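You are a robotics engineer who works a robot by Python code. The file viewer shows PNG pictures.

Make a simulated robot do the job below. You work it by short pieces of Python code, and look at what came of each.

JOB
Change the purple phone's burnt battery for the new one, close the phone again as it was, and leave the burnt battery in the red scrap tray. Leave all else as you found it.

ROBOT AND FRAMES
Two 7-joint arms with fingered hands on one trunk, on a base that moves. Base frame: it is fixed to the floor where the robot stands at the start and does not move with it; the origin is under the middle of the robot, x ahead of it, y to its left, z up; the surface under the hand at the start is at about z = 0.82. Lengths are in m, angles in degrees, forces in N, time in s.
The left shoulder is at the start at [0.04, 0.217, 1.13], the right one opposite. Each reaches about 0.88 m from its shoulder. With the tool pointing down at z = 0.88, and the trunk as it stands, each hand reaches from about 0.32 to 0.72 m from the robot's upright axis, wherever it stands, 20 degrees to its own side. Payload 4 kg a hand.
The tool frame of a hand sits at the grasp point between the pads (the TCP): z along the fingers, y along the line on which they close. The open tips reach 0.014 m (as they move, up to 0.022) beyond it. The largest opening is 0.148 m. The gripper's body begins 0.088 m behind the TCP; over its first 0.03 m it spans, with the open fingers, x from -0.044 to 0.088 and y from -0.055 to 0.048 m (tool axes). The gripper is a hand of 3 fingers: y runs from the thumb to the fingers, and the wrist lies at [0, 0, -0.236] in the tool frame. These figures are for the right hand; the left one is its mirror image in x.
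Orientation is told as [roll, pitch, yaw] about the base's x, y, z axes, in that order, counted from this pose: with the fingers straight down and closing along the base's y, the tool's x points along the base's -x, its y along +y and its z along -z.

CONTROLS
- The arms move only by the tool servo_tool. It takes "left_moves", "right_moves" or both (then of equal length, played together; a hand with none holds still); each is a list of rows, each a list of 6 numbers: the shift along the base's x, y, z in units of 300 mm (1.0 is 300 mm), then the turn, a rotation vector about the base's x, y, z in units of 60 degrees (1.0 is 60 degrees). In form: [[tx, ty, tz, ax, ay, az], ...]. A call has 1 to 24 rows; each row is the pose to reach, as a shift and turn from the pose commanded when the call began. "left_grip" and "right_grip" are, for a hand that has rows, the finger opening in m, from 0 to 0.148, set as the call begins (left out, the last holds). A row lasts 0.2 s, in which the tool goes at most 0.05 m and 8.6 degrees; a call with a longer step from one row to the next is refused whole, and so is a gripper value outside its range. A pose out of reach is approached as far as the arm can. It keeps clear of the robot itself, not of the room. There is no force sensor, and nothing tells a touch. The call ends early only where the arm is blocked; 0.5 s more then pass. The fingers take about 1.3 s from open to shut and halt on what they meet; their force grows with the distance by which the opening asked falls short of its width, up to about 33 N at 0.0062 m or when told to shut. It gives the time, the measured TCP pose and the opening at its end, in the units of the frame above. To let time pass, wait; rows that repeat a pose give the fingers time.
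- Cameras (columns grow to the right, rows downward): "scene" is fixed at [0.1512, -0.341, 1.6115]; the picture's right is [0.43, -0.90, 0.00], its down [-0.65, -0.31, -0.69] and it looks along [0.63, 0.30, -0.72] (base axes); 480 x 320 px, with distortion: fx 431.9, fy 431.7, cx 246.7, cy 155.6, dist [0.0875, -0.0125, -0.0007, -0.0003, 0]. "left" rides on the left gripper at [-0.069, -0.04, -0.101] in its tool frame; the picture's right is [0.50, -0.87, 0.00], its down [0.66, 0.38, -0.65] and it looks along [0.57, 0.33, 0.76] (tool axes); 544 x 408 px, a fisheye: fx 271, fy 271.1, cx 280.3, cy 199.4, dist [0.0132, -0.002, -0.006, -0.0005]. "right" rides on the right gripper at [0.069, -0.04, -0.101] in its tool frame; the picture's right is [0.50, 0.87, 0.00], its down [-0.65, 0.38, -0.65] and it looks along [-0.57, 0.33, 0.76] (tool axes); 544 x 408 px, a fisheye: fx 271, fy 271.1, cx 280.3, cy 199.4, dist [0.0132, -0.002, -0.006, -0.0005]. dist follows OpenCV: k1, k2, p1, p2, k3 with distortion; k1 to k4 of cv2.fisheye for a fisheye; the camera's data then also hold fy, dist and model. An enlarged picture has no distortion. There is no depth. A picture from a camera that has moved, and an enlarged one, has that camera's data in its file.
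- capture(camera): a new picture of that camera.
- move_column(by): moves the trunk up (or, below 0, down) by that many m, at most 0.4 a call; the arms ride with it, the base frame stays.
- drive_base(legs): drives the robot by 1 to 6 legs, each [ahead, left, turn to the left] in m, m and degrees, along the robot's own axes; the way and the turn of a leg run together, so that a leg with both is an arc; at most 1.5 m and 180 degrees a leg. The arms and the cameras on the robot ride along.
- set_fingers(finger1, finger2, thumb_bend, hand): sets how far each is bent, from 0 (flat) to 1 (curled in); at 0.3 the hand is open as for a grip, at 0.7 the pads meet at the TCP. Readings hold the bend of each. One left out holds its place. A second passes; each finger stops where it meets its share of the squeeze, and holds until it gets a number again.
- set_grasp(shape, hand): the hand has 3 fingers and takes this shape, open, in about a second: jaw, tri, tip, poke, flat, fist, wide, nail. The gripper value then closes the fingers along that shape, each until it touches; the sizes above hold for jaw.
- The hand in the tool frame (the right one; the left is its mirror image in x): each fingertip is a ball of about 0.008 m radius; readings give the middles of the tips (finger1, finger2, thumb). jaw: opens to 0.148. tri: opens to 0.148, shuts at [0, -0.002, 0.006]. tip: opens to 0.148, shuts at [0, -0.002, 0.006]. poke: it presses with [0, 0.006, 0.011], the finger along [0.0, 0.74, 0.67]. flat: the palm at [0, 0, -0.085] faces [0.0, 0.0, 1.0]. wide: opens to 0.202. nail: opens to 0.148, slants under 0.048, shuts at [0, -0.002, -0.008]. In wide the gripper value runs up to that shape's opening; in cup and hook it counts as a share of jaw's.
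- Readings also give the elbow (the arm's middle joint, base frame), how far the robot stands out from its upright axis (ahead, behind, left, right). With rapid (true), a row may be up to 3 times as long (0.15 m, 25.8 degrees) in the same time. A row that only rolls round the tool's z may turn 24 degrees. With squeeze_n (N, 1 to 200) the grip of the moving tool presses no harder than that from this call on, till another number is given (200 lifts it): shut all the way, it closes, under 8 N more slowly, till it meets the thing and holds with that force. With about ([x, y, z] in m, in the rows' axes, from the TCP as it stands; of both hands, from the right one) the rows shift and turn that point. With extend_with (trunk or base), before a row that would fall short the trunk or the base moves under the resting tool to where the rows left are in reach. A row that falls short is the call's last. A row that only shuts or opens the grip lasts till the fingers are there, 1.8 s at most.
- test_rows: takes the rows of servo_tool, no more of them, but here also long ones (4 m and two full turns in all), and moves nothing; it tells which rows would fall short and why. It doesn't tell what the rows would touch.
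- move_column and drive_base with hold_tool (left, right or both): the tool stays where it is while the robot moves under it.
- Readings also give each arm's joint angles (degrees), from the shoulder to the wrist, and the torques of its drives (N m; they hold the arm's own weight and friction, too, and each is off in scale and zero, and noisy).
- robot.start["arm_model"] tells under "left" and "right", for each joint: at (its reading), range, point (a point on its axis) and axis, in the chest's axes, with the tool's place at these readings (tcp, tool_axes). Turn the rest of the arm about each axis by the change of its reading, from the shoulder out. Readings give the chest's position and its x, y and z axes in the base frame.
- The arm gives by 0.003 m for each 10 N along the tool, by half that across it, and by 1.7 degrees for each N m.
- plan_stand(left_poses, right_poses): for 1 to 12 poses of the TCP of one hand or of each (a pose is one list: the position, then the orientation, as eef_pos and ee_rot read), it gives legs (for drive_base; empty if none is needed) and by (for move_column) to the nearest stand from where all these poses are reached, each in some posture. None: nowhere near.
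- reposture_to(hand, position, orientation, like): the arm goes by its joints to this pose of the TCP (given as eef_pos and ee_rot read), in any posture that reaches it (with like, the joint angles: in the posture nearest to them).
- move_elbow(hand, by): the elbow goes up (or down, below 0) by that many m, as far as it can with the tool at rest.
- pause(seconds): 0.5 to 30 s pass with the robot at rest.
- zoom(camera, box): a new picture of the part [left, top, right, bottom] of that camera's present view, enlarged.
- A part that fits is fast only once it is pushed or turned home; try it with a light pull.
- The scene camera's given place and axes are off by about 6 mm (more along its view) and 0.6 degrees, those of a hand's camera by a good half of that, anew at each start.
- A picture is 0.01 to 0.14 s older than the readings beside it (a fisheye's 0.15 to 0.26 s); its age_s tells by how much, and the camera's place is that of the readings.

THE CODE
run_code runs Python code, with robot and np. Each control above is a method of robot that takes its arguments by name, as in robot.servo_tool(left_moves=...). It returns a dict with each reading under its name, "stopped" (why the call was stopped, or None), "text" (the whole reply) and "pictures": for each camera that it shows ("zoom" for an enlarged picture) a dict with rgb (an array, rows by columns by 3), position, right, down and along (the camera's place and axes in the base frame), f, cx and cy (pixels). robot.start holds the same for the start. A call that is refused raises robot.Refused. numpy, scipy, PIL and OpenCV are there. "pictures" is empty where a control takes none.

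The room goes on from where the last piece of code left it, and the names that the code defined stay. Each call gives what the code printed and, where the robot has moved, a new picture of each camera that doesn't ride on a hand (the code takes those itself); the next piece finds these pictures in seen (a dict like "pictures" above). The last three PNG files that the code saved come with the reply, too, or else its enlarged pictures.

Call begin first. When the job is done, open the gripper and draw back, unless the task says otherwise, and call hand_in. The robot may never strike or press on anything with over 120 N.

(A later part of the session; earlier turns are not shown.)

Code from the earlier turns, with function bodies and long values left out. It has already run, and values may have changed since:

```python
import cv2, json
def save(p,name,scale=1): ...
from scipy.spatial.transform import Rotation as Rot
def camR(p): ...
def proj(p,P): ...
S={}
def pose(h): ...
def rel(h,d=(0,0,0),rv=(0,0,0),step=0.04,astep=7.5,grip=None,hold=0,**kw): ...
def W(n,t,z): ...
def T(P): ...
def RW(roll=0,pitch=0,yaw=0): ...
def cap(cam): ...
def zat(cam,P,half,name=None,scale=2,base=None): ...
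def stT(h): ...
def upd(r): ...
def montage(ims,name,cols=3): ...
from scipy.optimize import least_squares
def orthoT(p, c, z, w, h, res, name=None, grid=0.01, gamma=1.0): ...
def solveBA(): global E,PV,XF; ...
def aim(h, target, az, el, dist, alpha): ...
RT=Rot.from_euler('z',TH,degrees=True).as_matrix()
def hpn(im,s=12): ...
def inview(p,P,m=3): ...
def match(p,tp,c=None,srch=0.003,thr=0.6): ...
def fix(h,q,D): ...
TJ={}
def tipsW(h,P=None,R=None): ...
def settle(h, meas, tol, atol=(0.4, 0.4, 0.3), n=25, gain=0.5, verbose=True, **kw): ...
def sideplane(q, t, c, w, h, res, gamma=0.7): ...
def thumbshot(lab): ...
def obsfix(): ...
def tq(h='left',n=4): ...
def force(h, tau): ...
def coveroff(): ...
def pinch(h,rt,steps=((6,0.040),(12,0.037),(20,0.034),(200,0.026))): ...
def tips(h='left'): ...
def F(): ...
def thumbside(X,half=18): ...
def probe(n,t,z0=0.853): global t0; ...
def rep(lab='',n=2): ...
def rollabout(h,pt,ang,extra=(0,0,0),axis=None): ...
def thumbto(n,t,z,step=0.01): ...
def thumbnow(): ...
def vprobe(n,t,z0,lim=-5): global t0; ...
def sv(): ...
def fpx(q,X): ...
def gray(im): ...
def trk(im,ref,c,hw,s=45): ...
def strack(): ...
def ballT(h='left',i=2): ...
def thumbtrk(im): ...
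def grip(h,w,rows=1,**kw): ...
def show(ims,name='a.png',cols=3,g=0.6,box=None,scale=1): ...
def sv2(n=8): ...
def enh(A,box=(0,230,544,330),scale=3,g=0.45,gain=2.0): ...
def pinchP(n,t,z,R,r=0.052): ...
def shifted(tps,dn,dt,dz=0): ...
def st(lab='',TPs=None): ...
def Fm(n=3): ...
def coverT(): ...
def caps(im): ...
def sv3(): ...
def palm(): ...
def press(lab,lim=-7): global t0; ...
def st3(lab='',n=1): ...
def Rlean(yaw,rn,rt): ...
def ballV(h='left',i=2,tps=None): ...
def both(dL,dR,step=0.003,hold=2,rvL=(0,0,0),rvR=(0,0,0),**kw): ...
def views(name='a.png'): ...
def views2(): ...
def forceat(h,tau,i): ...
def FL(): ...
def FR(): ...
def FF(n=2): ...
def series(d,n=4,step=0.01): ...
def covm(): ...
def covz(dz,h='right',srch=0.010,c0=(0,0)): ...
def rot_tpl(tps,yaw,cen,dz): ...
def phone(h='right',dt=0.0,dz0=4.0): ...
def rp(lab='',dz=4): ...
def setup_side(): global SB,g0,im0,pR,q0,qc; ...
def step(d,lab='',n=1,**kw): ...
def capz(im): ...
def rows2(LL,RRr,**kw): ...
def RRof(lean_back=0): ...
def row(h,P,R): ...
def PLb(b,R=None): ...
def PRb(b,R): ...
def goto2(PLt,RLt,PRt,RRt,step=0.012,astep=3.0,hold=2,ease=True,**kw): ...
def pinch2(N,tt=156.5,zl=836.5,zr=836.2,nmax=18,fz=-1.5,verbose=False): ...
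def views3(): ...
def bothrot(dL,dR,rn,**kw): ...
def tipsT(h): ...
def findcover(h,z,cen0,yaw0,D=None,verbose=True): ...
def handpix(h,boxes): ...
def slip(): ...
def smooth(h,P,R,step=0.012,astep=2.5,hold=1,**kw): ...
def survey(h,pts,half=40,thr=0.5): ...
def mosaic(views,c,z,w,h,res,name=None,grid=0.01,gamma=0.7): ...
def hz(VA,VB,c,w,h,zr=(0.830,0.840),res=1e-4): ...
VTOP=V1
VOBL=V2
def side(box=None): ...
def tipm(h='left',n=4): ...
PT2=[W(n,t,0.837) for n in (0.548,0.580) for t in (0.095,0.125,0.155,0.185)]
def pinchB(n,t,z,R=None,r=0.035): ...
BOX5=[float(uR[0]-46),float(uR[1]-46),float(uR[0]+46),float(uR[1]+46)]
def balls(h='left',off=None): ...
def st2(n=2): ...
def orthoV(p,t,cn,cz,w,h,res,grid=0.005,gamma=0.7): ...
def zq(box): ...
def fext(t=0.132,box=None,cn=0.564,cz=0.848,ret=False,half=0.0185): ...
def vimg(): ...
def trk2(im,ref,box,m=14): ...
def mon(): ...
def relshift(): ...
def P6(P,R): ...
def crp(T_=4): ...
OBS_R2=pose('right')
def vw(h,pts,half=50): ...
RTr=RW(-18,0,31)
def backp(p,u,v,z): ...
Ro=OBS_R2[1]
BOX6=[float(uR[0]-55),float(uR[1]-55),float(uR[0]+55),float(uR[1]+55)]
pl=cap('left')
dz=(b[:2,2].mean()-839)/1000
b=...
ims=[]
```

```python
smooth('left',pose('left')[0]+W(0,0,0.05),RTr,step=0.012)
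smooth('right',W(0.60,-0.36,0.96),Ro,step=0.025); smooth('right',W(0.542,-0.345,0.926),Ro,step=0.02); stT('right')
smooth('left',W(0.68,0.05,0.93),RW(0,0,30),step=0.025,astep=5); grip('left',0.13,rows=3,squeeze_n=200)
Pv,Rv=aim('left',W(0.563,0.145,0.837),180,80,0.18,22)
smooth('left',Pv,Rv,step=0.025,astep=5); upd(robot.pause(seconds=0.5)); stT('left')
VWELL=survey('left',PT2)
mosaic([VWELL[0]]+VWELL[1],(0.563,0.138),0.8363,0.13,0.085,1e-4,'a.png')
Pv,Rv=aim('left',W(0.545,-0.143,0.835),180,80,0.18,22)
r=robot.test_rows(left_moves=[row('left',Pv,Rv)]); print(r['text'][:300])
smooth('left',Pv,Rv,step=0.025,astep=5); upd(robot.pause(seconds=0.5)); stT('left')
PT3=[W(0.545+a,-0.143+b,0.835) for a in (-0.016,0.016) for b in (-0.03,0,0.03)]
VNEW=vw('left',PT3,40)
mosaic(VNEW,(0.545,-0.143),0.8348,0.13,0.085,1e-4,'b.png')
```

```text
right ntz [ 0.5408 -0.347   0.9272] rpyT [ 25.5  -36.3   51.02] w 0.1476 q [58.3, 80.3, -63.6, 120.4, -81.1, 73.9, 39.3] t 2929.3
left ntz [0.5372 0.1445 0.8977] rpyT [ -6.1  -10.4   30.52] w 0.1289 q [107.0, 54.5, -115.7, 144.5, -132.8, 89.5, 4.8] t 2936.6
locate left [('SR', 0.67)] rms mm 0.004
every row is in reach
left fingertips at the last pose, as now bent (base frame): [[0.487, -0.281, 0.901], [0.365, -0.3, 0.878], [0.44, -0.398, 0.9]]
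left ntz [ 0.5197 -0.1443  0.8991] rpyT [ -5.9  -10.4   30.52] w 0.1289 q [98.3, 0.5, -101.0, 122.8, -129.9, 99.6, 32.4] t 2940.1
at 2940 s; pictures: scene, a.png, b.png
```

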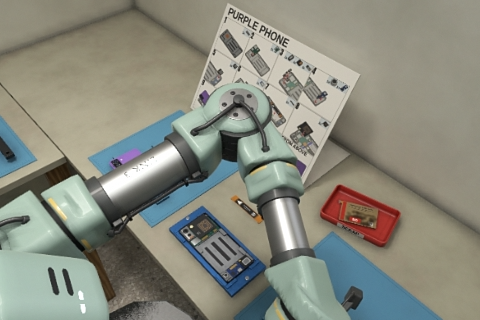

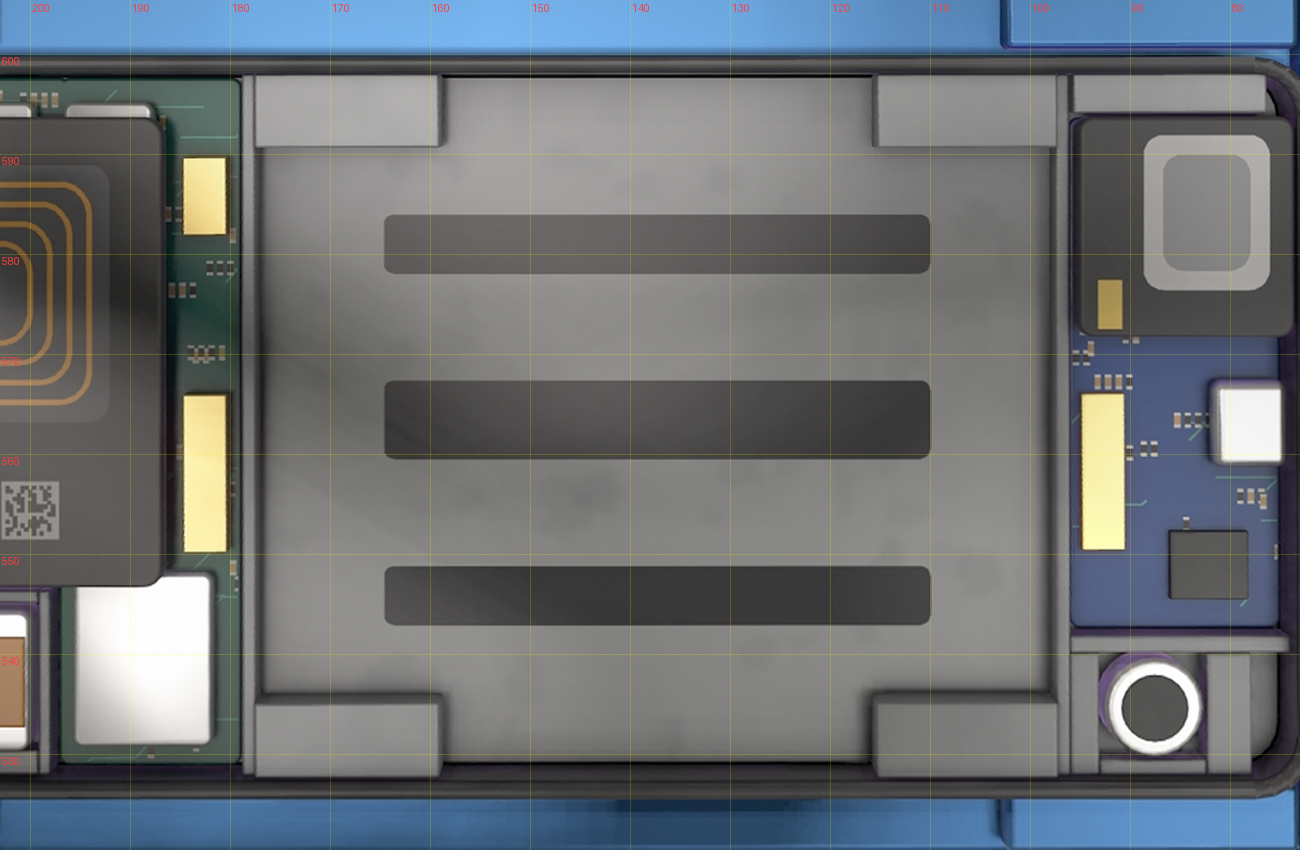

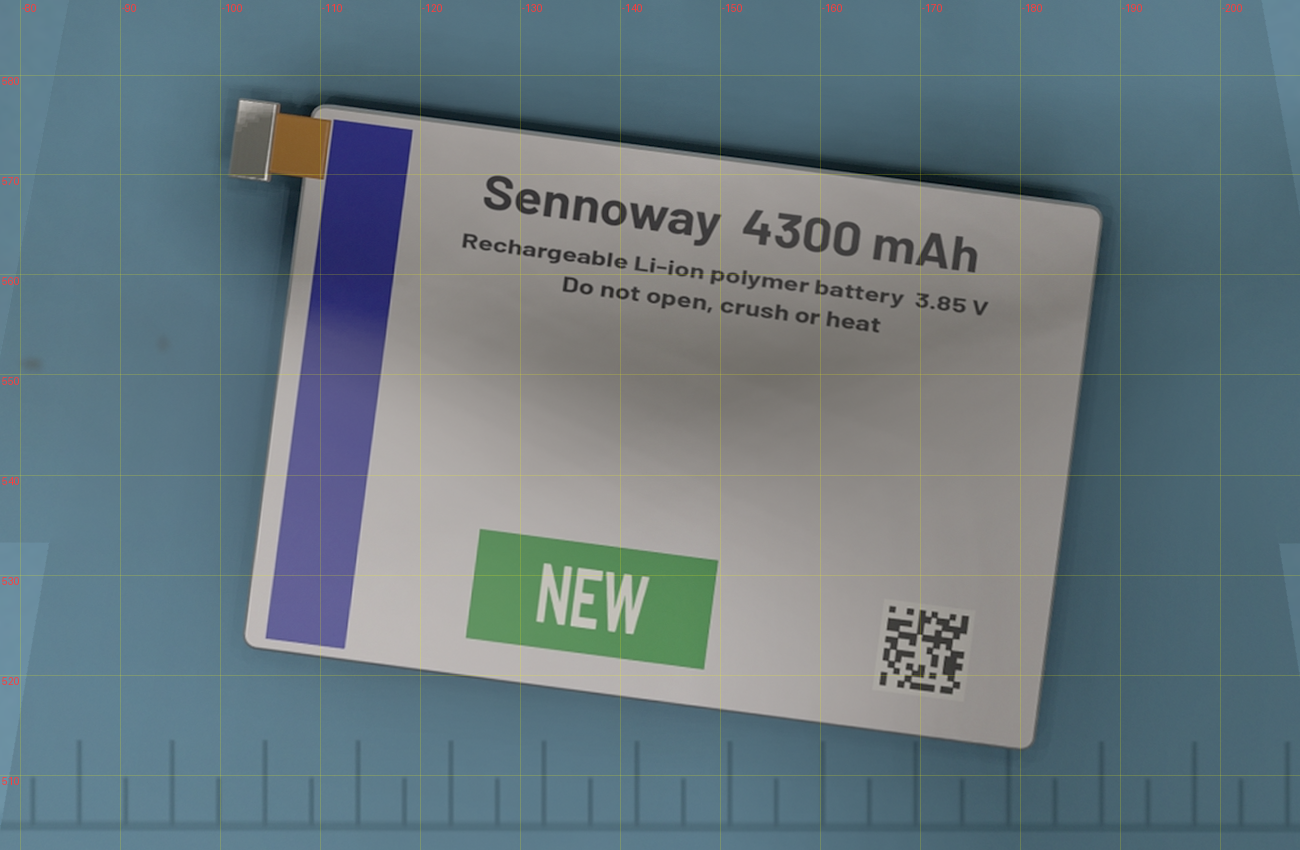

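```python
print({k:(v['c'],) for k,v in TJ.items()},T(XF[1]),T(XF[2]))
r=upd(robot.drive_base(legs=[[-0.065,0.0,0.0],[0.0,0.09,0.0]])); upd(robot.pause(seconds=0.5))
b=S['robot x, y, heading']; print(b,T([b[0],b[1],0]))
smooth('right',W(0.542,-0.345,0.926),Ro,step=0.02); stT('right')
smooth('left',Pv,Rv,step=0.025,astep=5); upd(robot.pause(seconds=0.5)); stT('left')
VNEW2=vw('left',PT3,40)
mosaic(VNEW2,(0.545,-0.143),0.8348,0.13,0.085,1e-4,'b.png')
pr=cap('right'); uR=proj(pr,W(0.545,-0.158,0.840)); BOX7=[float(uR[0]-46),float(uR[1]-46),float(uR[0]+46),float(uR[1]+46)]
show([side(BOX7)],'a.png',1,0.7,scale=2)
```

```text
{'SL': (array([0.5635, 0.2501, 0.8315]),), 'SR': (array([0.5635, 0.0569, 0.8315]),)} [0.5635 0.2501 0.8315] [0.5635 0.0569 0.8315]
[0.1076, -0.0422, -21.3] [0.1156 0.0006 0.    ]
right ntz [ 0.542  -0.3431  0.926 ] rpyT [ 25.4  -36.1   51.22] w 0.1476 q [61.9, 75.9, -63.6, 95.4, -82.7, 92.3, 16.0] t 2945.4
left ntz [ 0.5204 -0.1429  0.8948] rpyT [ -5.9  -10.5   30.52] w 0.1289 q [97.5, -9.8, -101.4, 96.5, -124.9, 95.8, 18.1] t 2948.0
at 2948 s; pictures: scene, b.png, a.png
```

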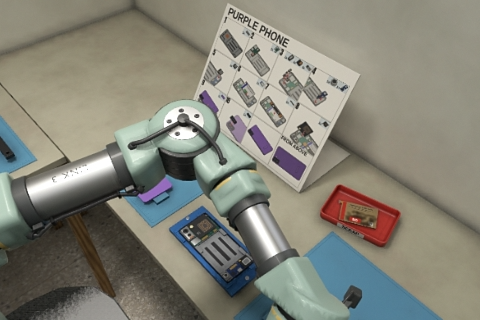

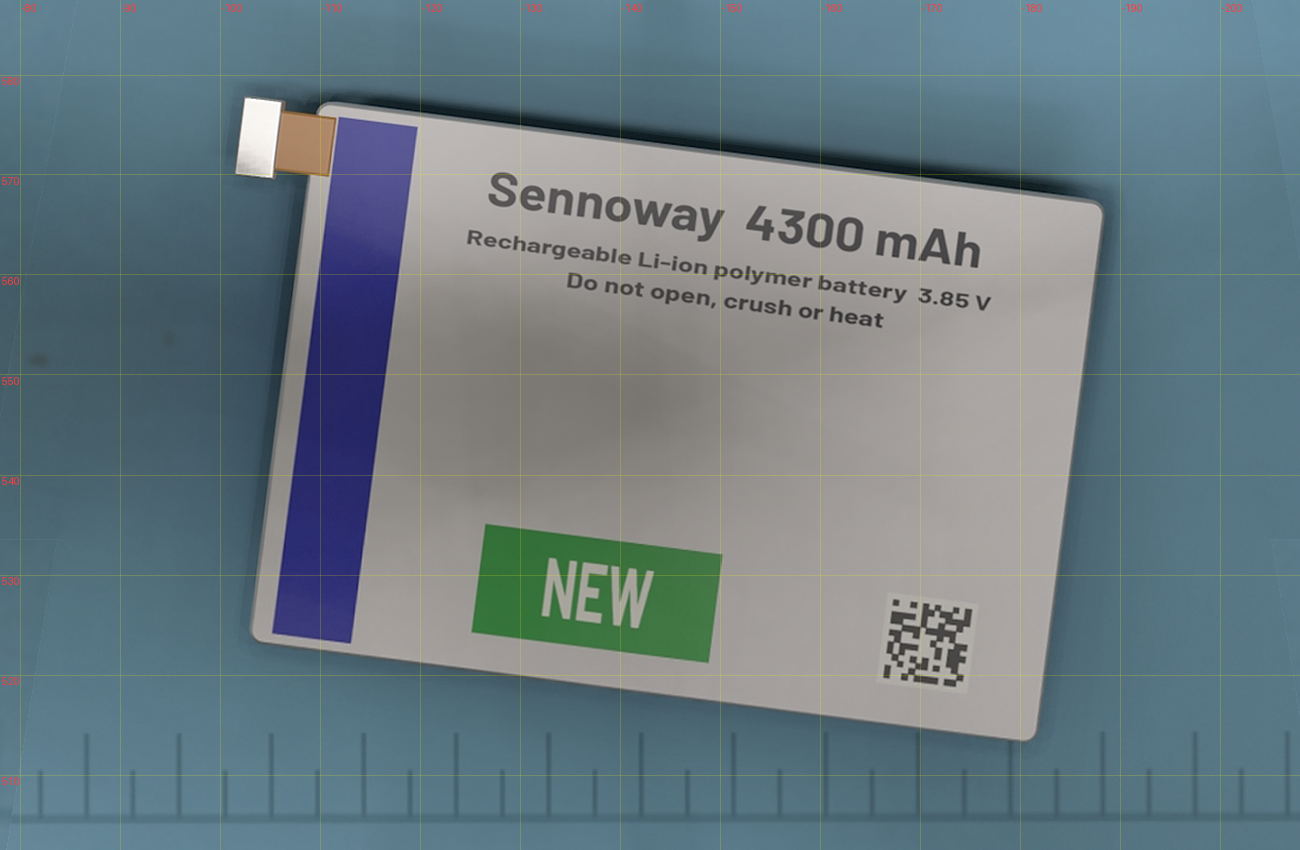

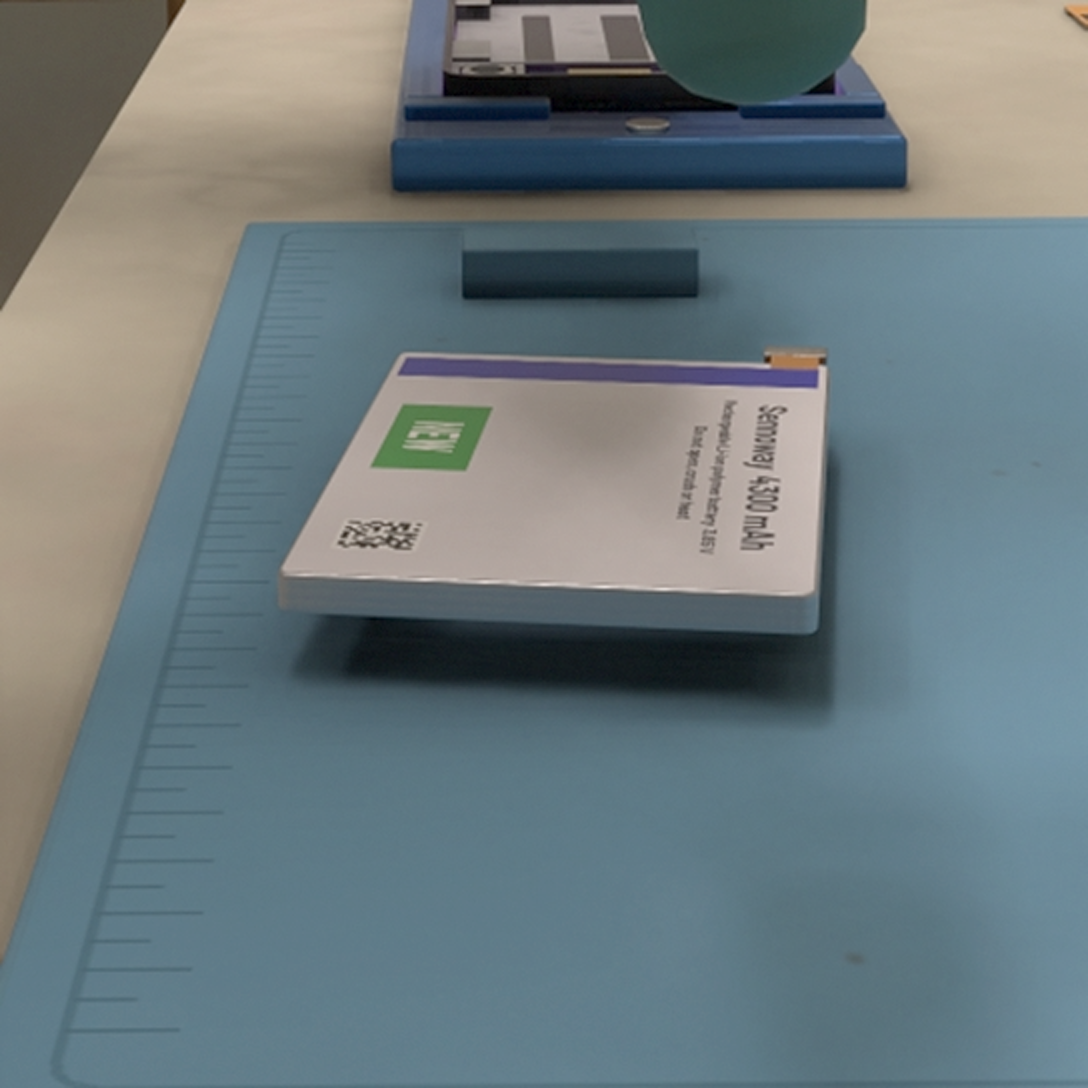

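```python
VA=[VTOP[0]]+VTOP[1]; VB=[VOBL[0]]+VOBL[1]
def mkT(views,c,z,w,h,res=1e-4):
    im=mosaic(views,c,z,w+0.004,h+0.004,res,grid=0,gamma=1)
    return dict(c=np.array([c[0],c[1],z]),w=w,h=h,res=res,im=hpn(im)[20:-20,20:-20].astype(np.float32),rgb=im)
cand={'cqr':((0.5548,0.2005),0.008,0.008),'coil':((0.577,0.208),0.024,0.022),'spk':((0.585,0.0835),0.014,0.016),'gold':((0.5757,0.093),0.004,0.006),'motor':((0.536,0.0888),0.009,0.009),'chip':((0.5508,0.0835),0.010,0.009),'lens1':((0.5395,0.2105),0.009,0.009),'dot':((0.555,0.226),0.008,0.008),'can':((0.540,0.1895),0.016,0.019)}
TFR={}
for k,(c,w,h) in cand.items():
    z,s=hz(VA,VB,c,w,h,zr=(0.833,0.8392)); print(k,z,s); TFR[k]=mkT(VA,c,z/1000,w,h)
TN={k:mkT(VNEW2,c,0.8348,w,h) for k,(c,w,h) in {'qr':((0.5233,-0.1708),0.011,0.011),'new':((0.5282,-0.1377),0.014,0.009),'mah':((0.5610,-0.1680),0.018,0.010),'sen':((0.5650,-0.1350),0.018,0.010),'txt':((0.5575,-0.1500),0.018,0.007),'stripe':((0.5290,-0.1105),0.012,0.012)}.items()}
montage([cv2.resize(v['rgb'],None,fx=1.0,fy=1.0) for v in list(TFR.values())+list(TN.values())],'a.png',5)
```

```text
cqr 838.0 0.95
coil 838.0 0.96
spk 837.8 0.97
gold 837.7 0.92
motor 836.0 0.76
chip 834.0 0.68
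lens1 837.3 0.73
dot 838.0 0.99
can 836.0 0.62
at 2948 s; pictures: a.png
```

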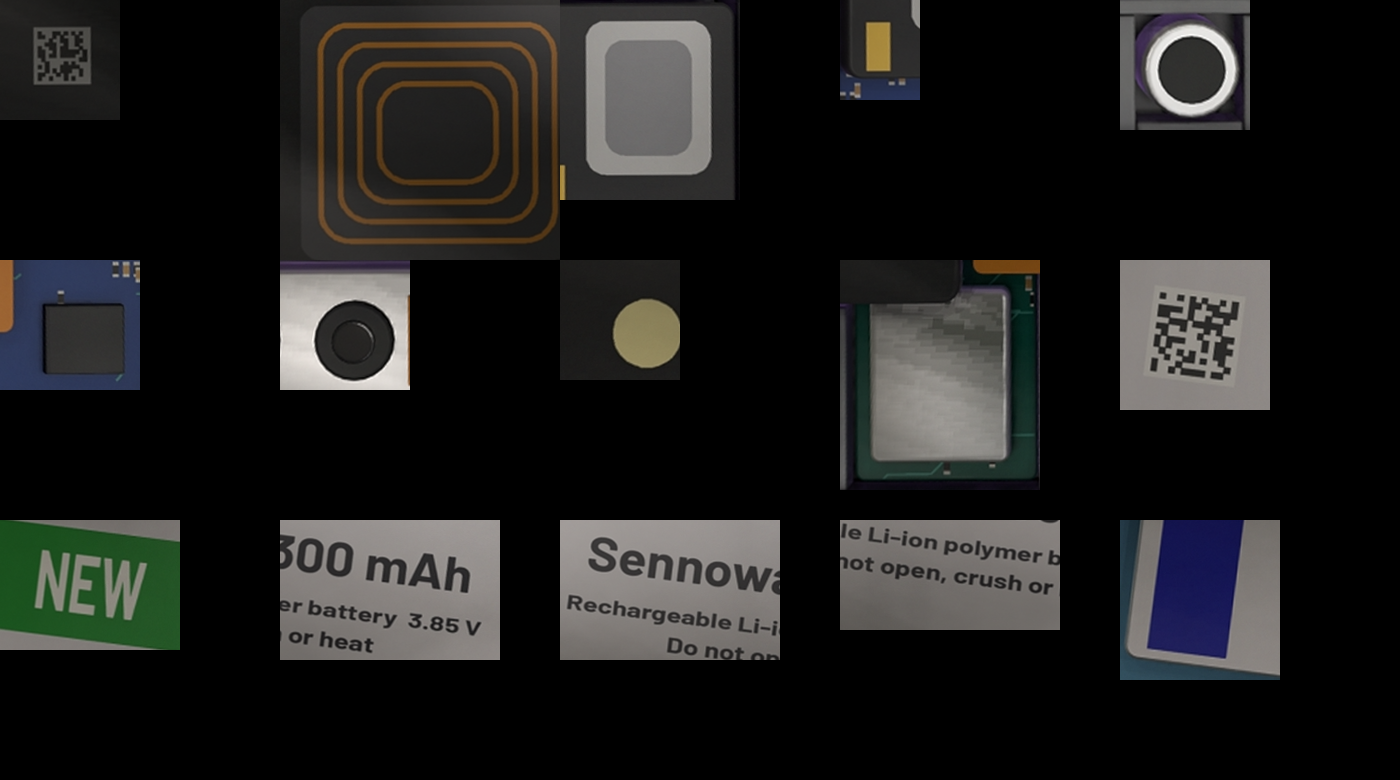

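```python
TFR['dot']=mkT(VA,(0.5547,0.2233),0.838,0.010,0.010); TFR['coil']=mkT(VA,(0.5768,0.2052),0.838,0.016,0.014); TFR.pop('can'); TN.pop('stripe')
TFR['chip']=mkT(VA,(0.5500,0.0820),0.8340,0.010,0.009); TFR['lens1']=mkT(VA,(0.5385,0.2095),0.8373,0.009,0.009)
TN['new']=mkT(VNEW2,(0.5282,-0.1377),0.8348,0.020,0.009)
def Mmk(cen_tpl,cen_w,rv=(0,0,0)):
    R=Rot.from_rotvec(rv,degrees=True).as_matrix(); return R,np.array(cen_w)-R@np.array(cen_tpl)
def Mapp(M,X): return M[0]@np.array(X)+M[1]
def virt(p,M):
    q=dict(p); A=RT@M[0].T@RT.T
    q['position']=W(*(M[0].T@(T(p['position'])-M[1]))); q['right'],q['down'],q['along']=(A@camR(p)).T; return q
def shots(h,tps,M,half=42,D=None):
    D=np.zeros(6) if D is None else D; p=cap(h); qs=[]
    for k,v in tps.items():
        X=W(*Mapp(M,v['c']))
        if not inview(p,X,8): continue
        if any(inview(q,X,110) for q in qs): continue
        qs.append(fix(h,zat(h,X,half,base=p),D))
    return qs
def objpose(qs,tps,M,cen,sig=(2e-3,2e-3,2e-3,2,2,2),srch=0.004,thr=0.6,verbose=True):
    M0=M; x=np.zeros(6); c0=Mapp(M0,cen)
    def mk(x):
        dR=Rot.from_rotvec(x[3:],degrees=True).as_matrix(); return dR@M0[0],dR@(M0[1]-c0)+c0+x[:3]
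    for it in range(3):
        M=mk(x); ob=[]
        for k,tp in tps.items():
            best=None
            for q in qs:
                pv=virt(q,M); m=match(pv,tp,srch=srch if it==0 else 0.0012,thr=thr)
                if m and (best is None or m[1]>best[3]): best=(q,tp['c'],proj(pv,W(*m[0])),m[1],k)
            if best: ob.append(best)
        if not ob: print('objpose: nothing matched'); return M0,0
        def f(x):
            M=mk(x); o=[]
            for q,X,uv,s,k in ob:
                Xw=W(*Mapp(M,X)); o+=list((proj(q,Xw)-uv)/q['f']*np.linalg.norm(Xw-q['position'])/(4e-5 if s>0.8 else 1.2e-4))
            return np.array(o+list(x/np.array(sig)))
        s=least_squares(f,x,x_scale=[1e-3]*3+[1]*3,loss='soft_l1',f_scale=2); x=s.x
    M=mk(x)
    if verbose: print('  obj',[(o[4],round(o[3],2)) for o in ob],'rms %.3f'%(np.sqrt(np.mean(s.fun[:-6]**2))*0.04),'cen',(Mapp(M,cen)*1000).round(2),'rv',Rot.from_matrix(M[0]).as_rotvec(degrees=True).round(2))
    return M,len(ob)
MI=(np.eye(3),np.zeros(3)); CN=np.array([0.54535,-0.1457,0.8348]); YN=-7.45
RN=RW(-18,0,YN)
def pinN(dt,dz,r):
    a=np.radians(YN); c=CN+np.array([-np.sin(a)*dt,np.cos(a)*dt,dz]); return pinchP(c[0],c[1],c[2],RN,r)
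grip('left',0.064,rows=3,squeeze_n=200)
smooth('left',pinN(-0.001,0.045,0.040),RN,step=0.012,astep=4); smooth('left',pinN(-0.001,0.016,0.040),RN,step=0.006); upd(robot.pause(seconds=0.5)); stT('left')
qs=shots('left',TN,MI); MN,k=objpose(qs,TN,MI,CN,sig=(2e-3,2e-3,2e-3,0.3,0.3,0.5))
save(cap('left'),'b.png',2); show([side(BOX7)],'a.png',1,0.7,scale=2)
```

```text
left ntz [ 0.5445 -0.1633  0.8634] rpyT [-18.2    0.1   -7.18] w 0.064 q [87.2, -0.7, -97.5, 88.9, -111.6, 76.0, -29.6] t 2954.7
  obj [('qr', 0.98), ('new', 0.99), ('mah', 0.98), ('sen', 0.98), ('txt', 0.99)] rms 0.019 cen [ 546.18 -145.68  836.44] rv [ 0.06  0.04 -0.18]
at 2955 s; pictures: scene, b.png, a.png
```

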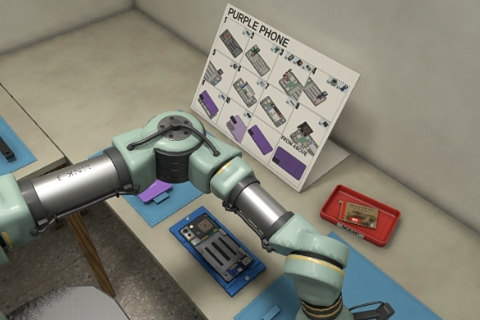

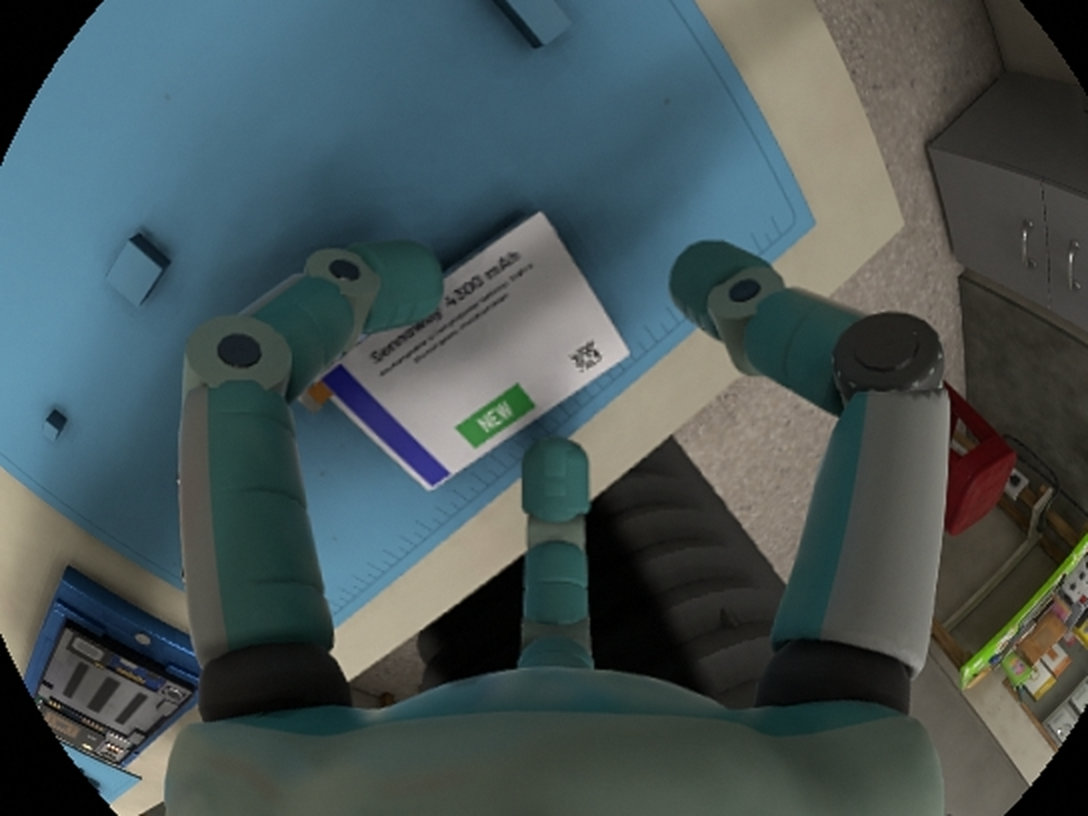

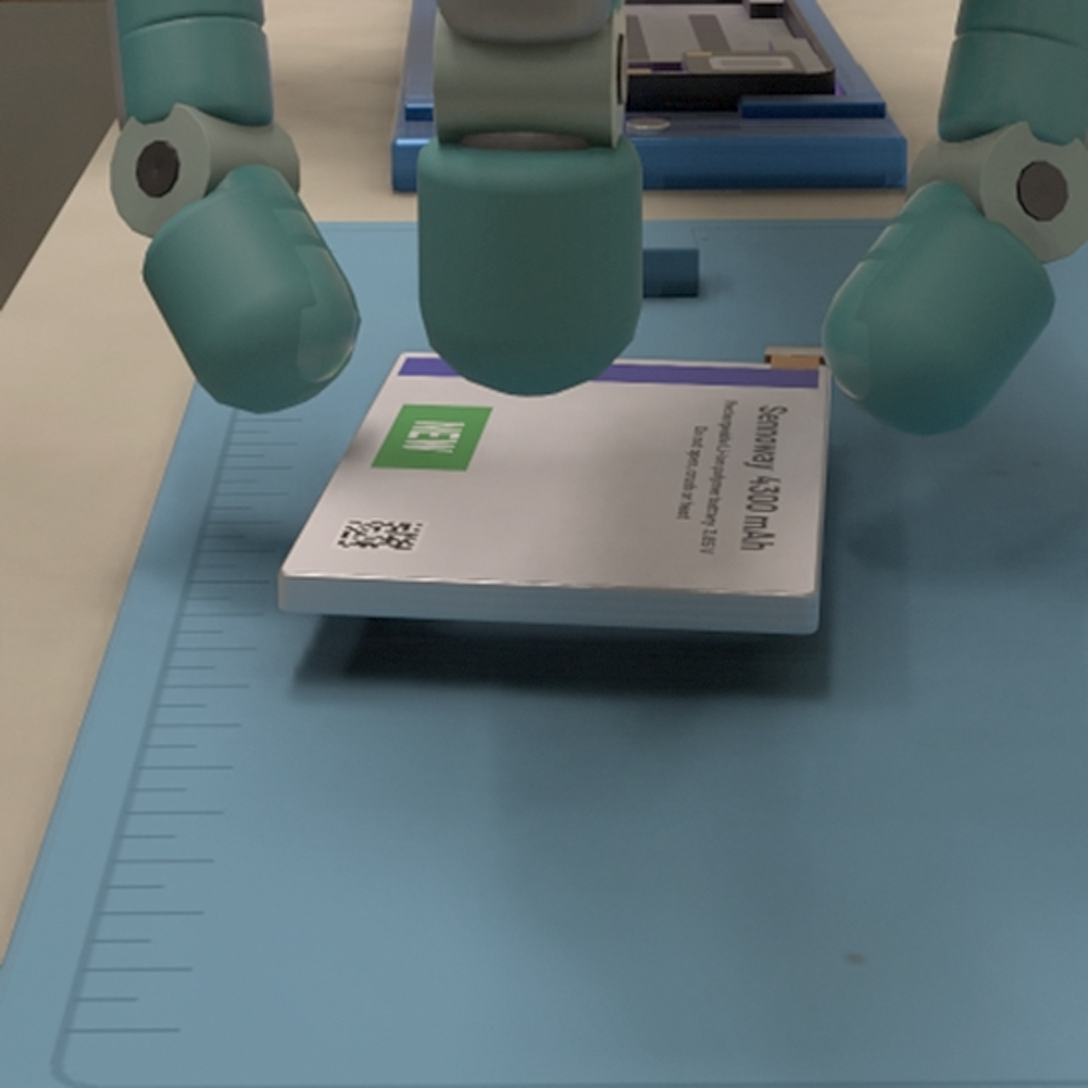

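```python
def measObj(h,tps,cen,Ptpl,Rtpl,state,sig=(2e-3,2e-3,2e-3,0.3,0.3,0.5)):
    def m():
        qs=shots(h,tps,state['M']); M,k=objpose(qs,tps,state['M'],cen,sig=sig,verbose=False); state['M']=M; state['k']=k
        P,R=pose(h); Pt=W(*Mapp(M,T(Ptpl))); Rt=RT@M[0]@RT.T@Rtpl
        return Pt-P,Rot.from_matrix(Rt@R.T).as_rotvec(degrees=True),M
    return m
stN={'M':MN}
ok,M=settle('left',measObj('left',TN,CN,pinN(-0.001,0.0100,0.040),RN,stN),np.array([0.0007,0.001,0.001]),n=6)
ok,M=settle('left',measObj('left',TN,CN,pinN(-0.001,0.0072,0.040),RN,stN),np.array([0.0006,0.0008,0.0004]),atol=(0.5,0.4,0.4),n=14)
def ballsO(M,h='left'): return np.array([M[0].T@(T(x)-M[1]) for x in tipsW(h)])
def inN(X): 
    a=np.radians(-YN); d=(X-CN)*1000; return np.stack([d[...,0]*np.cos(a)-d[...,1]*np.sin(a),d[...,0]*np.sin(a)+d[...,1]*np.cos(a),d[...,2]],-1)
print(inN(ballsO(M)).round(1),stN['k'])
show([side(BOX7)],'a.png',1,0.7,scale=2)
```

```text
0 err [-0.68 -0.41 -5.12] [ 0.32 -0.05 -0.42] 
5 err [ 1.2  -0.88  0.83] [ 0.28  0.22 -0.26] 
0 err [ 1.1  -0.87 -2.02] [ 0.3   0.06 -0.29] 
13 err [-0.08  1.57  0.59] [-0.01  0.17  0.2 ] 
[[ 34.9  -2.3   6.5]
 [-34.5  -2.5   6.6]
 [  0.9 -59.8  24.9]] 5
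at 2977 s; pictures: scene, a.png
```

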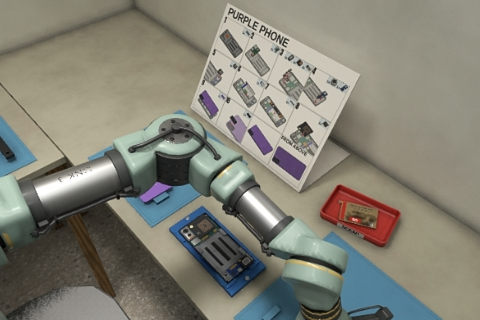

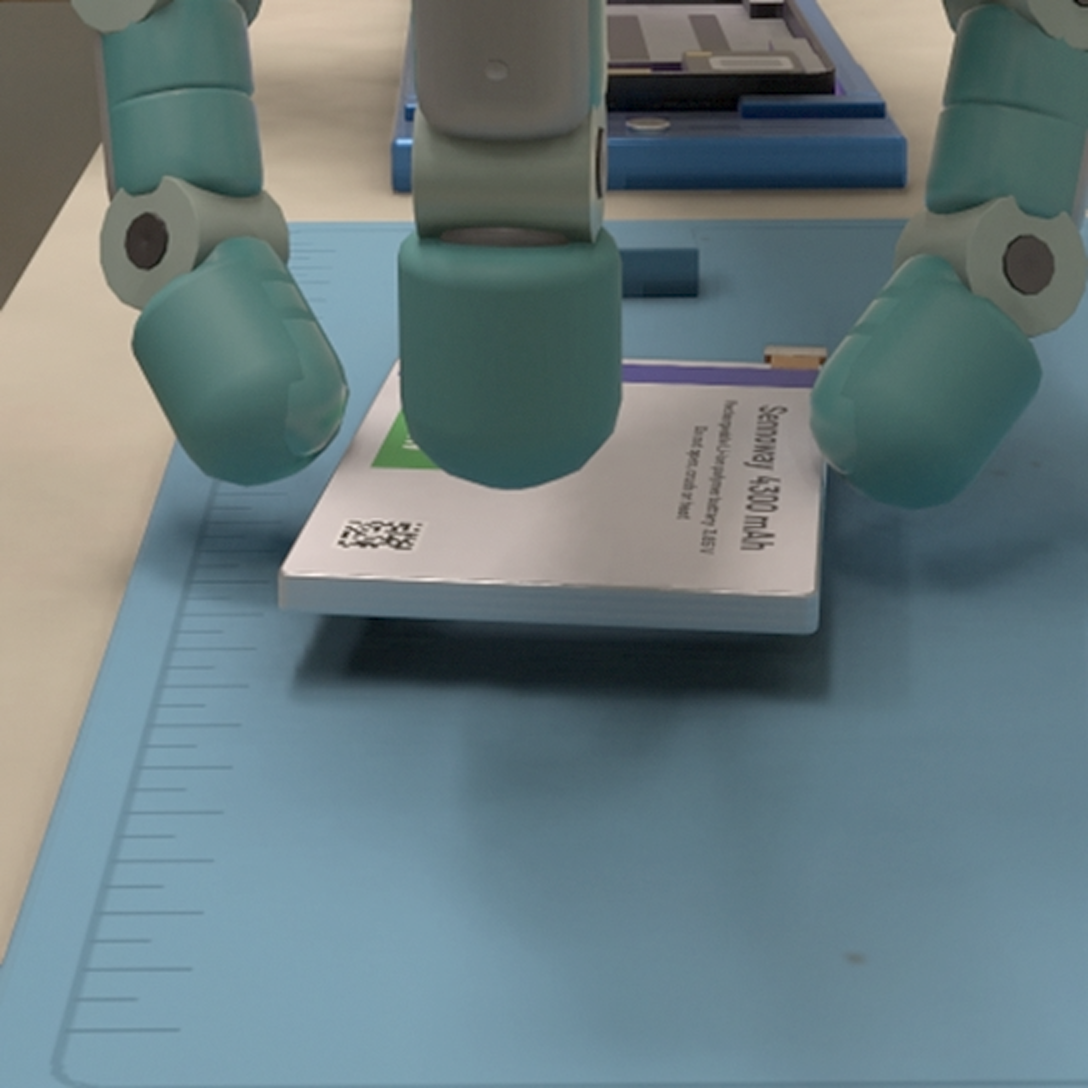

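```python
offL=np.zeros(3); t0=tq('left',3).mean(0)
grip('left',0.057,rows=3,squeeze_n=8); st2(1); grip('left',0.046,rows=3,squeeze_n=8); st2(2); ims=[side(BOX7)]
qs=shots('left',TN,stN['M']); M,k=objpose(qs,TN,stN['M'],CN); print(inN(ballsO(M)).round(1))
P0,R0=pose('left')
rel('left',W(0,0,0.005),step=0.0015,hold=2); st2(2); ims.append(side(BOX7))
def carry(M,P0,R0,P1,R1):
    dR=RT.T@R1@R0.T@RT; return dR@M[0],dR@(M[1]-T(P0))+T(P1)
M=carry(M,P0,R0,*pose('left')); M,k=objpose(shots('left',TN,M),TN,M,CN); print(inN(ballsO(M)).round(1))
upd(robot.pause(seconds=6)); M,k=objpose(shots('left',TN,M),TN,M,CN); print(inN(ballsO(M)).round(1)); ims.append(side(BOX7))
show(ims,'a.png',3,0.7)
```

```text
f1 [ 576.4 -153.4  842.2] f2 [ 513.2 -145.3  843. ] th [ 537.4 -201.5  859.6] w 57.6 F [-0.1  0.6  1.7]
f1 [ 574.6 -157.9  843.4] f2 [ 514.5 -150.1  843.6] th [ 538.8 -190.1  859.3] w 48.8 F [0.2 0.4 0.9]
objpose: nothing matched
[[ 31.   -8.9   8.3]
 [-29.6  -9.    8.5]
 [ -0.3 -45.4  24.2]]
f1 [ 573.  -176.2  851.6] f2 [ 524.3 -141.2  842.6] th [ 526.7 -181.   871.6] w 48.8 F [0.1 0.1 0.9]
objpose: nothing matched
[[ 31.   -8.9   8.3]
 [-29.6  -9.    8.5]
 [ -0.3 -45.4  24.2]]
objpose: nothing matched
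[[ 31.   -8.8   8.2]
 [-29.6  -9.    8.4]
 [ -0.3 -45.4  24.1]]
at 2991 s; pictures: scene, a.png
```

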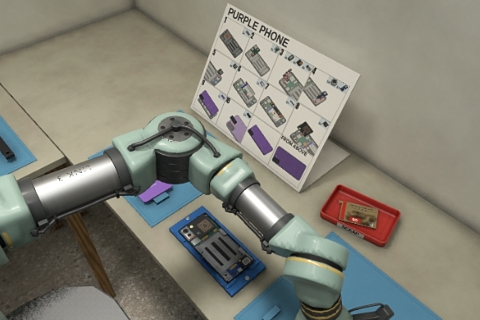

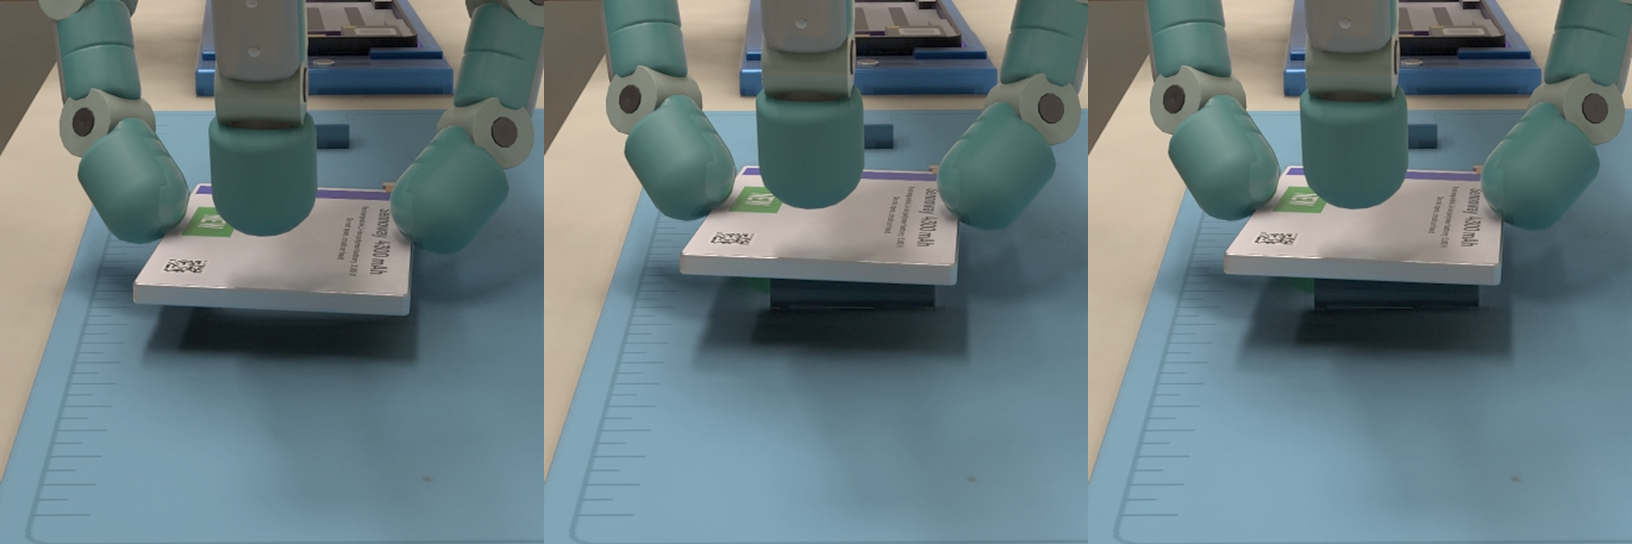

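```python
R0=np.diag([-1.,1.,-1.])
stT('left'); st2(1)
Mg=Mmk(CN,CN+np.array([0,-0.0045,0.0065]))
M,k=objpose(shots('left',TN,Mg),TN,Mg,CN,srch=0.007); print(inN(ballsO(M)).round(1))
upd(robot.pause(seconds=5)); M,k=objpose(shots('left',TN,M),TN,M,CN); print(inN(ballsO(M)).round(1))
save(cap('left'),'b.png',2)
```

```text
left ntz [ 0.5423 -0.1636  0.8593] rpyT [-17.8   -0.1   -7.68] w 0.0488 q [87.1, -0.9, -97.9, 88.9, -111.8, 75.7, -29.6] t 2991.3
f1 [ 574.1 -156.9  849.2] f2 [ 514.  -149.1  849.4] th [ 538.3 -189.1  865.1] w 48.8 F [-0.2  0.4  1. ]
  obj [('qr', 0.99), ('new', 0.98), ('mah', 0.99), ('sen', 0.95), ('txt', 0.99)] rms 0.006 cen [ 545.99 -151.36  840.85] rv [-3.17  0.56 -0.22]
[[ 28.6  -2.2   8.3]
 [-32.   -2.5   8.4]
 [ -2.7 -39.7  22. ]]
  obj [('qr', 0.99), ('new', 0.98), ('mah', 0.98), ('sen', 0.95), ('txt', 0.97)] rms 0.014 cen [ 545.97 -151.37  840.85] rv [-3.25  0.69 -0.17]
[[ 28.6  -2.2   8.4]
 [-32.   -2.5   8.3]
 [ -2.7 -39.8  21.9]]
at 2997 s; pictures: scene, b.png
```

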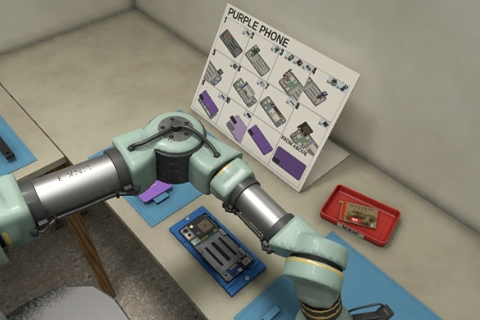

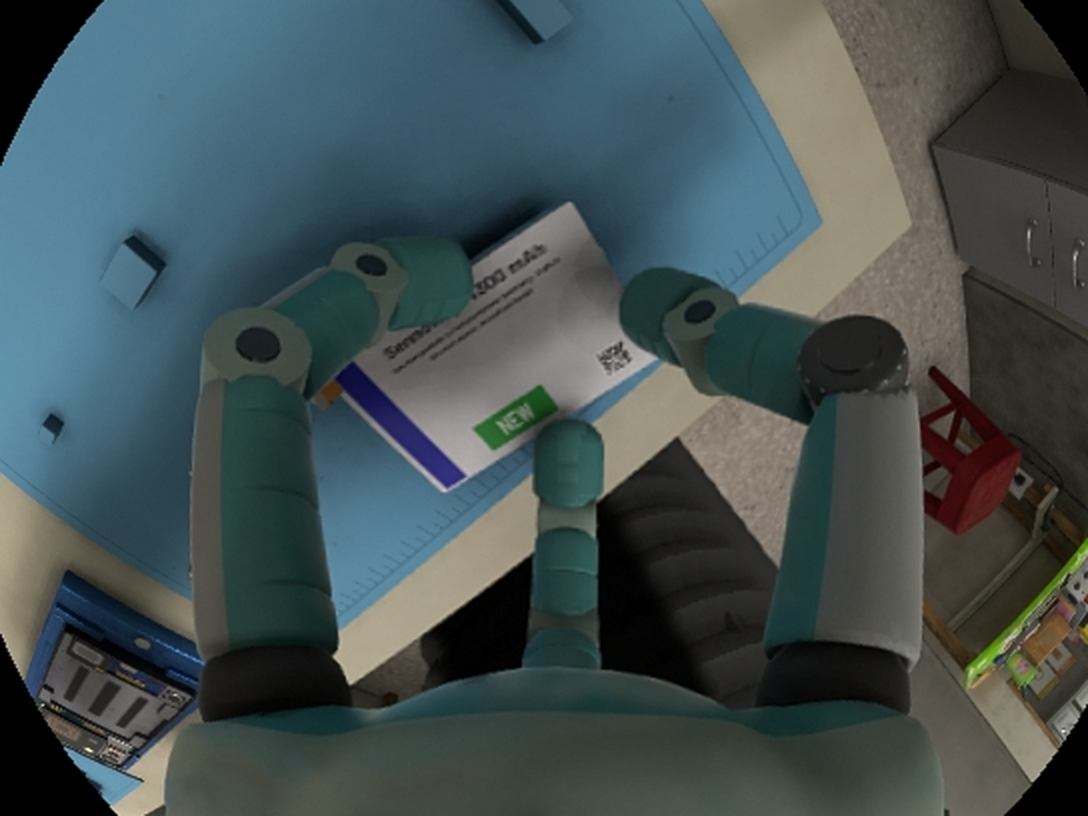

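```python
def carry(M,Pa,Ra,Pb,Rb):
    dR=RT.T@Rb@Ra.T@RT; return dR@M[0],dR@(M[1]-T(Pa))+T(Pb)
HOME=np.array([0.5637,0.13815,0.83715]); CF=np.array([0.5635,0.1535,0.8375])
def handfor(M,Mt,Pa,Ra):
    dR=Mt[0]@M[0].T; return W(*(dR@(T(Pa)-M[1])+Mt[1])),RT@dR@RT.T@Ra
def battarget(MF,dz,d=(0,0),rv=(0,0,0)):
    Mh=Mmk(CN,HOME+np.array([d[0],d[1],dz]),(0,0,-YN)); Rr=Rot.from_rotvec(rv,degrees=True).as_matrix(); Mh=(Rr@Mh[0],Mapp(Mh,CN)-Rr@Mh[0]@CN)
    return MF[0]@Mh[0],MF[0]@Mh[1]+MF[1]
MB=M; PaB,RaB=pose('left')
MF=Mmk(CF,CF+np.array([-0.0006,-0.0006,0]))
smooth('left',PaB+W(0,0,0.022),RaB,step=0.005)
Pt_,Rt_=handfor(MB,battarget(MF,0.024),PaB,RaB); smooth('left',Pt_,Rt_,step=0.014,astep=2); 
smooth('right',OBS_R2[0],OBS_R2[1],step=0.02)
Pt_,Rt_=handfor(MB,battarget(MF,0.010),PaB,RaB); smooth('left',Pt_,Rt_,step=0.004); upd(robot.pause(seconds=0.5)); stT('left'); stT('right')
MB=carry(MB,PaB,RaB,*pose('left')); PaB,RaB=pose('left')
MB,k=objpose(shots('left',TN,MB),TN,MB,CN)
MF,k=objpose(shots('left',TFR,MF),TFR,MF,CF,sig=(2e-3,2e-3,2e-3,0.3,0.3,0.6))
save(cap('left'),'b.png',2); show([side(BOX5)],'a.png',1,0.7,scale=2)
```

```text
left ntz [0.5614 0.1252 0.8634] rpyT [-14.8   -0.8   -0.08] w 0.0488 q [90.7, 40.8, -101.9, 114.4, -112.2, 76.7, -39.3] t 3009.9
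right ntz [ 0.5629 -0.0585  0.9305] rpyT [ 25.3  -35.9   51.12] w 0.1476 q [67.3, 45.4, -67.1, 114.4, -103.9, 74.3, 71.6] t 3009.9
  obj [('qr', 0.98), ('new', 0.99), ('mah', 0.99), ('sen', 0.94), ('txt', 0.99)] rms 0.013 cen [562.51 137.3  846.79] rv [-3.7  -0.32  7.13]
  obj [('cqr', 0.99), ('spk', 0.99), ('gold', 0.98), ('lens1', 0.87)] rms 0.020 cen [563.21 152.2  837.67] rv [-0.2   0.13 -0.33]
at 3010 s; pictures: scene, b.png, a.png
```

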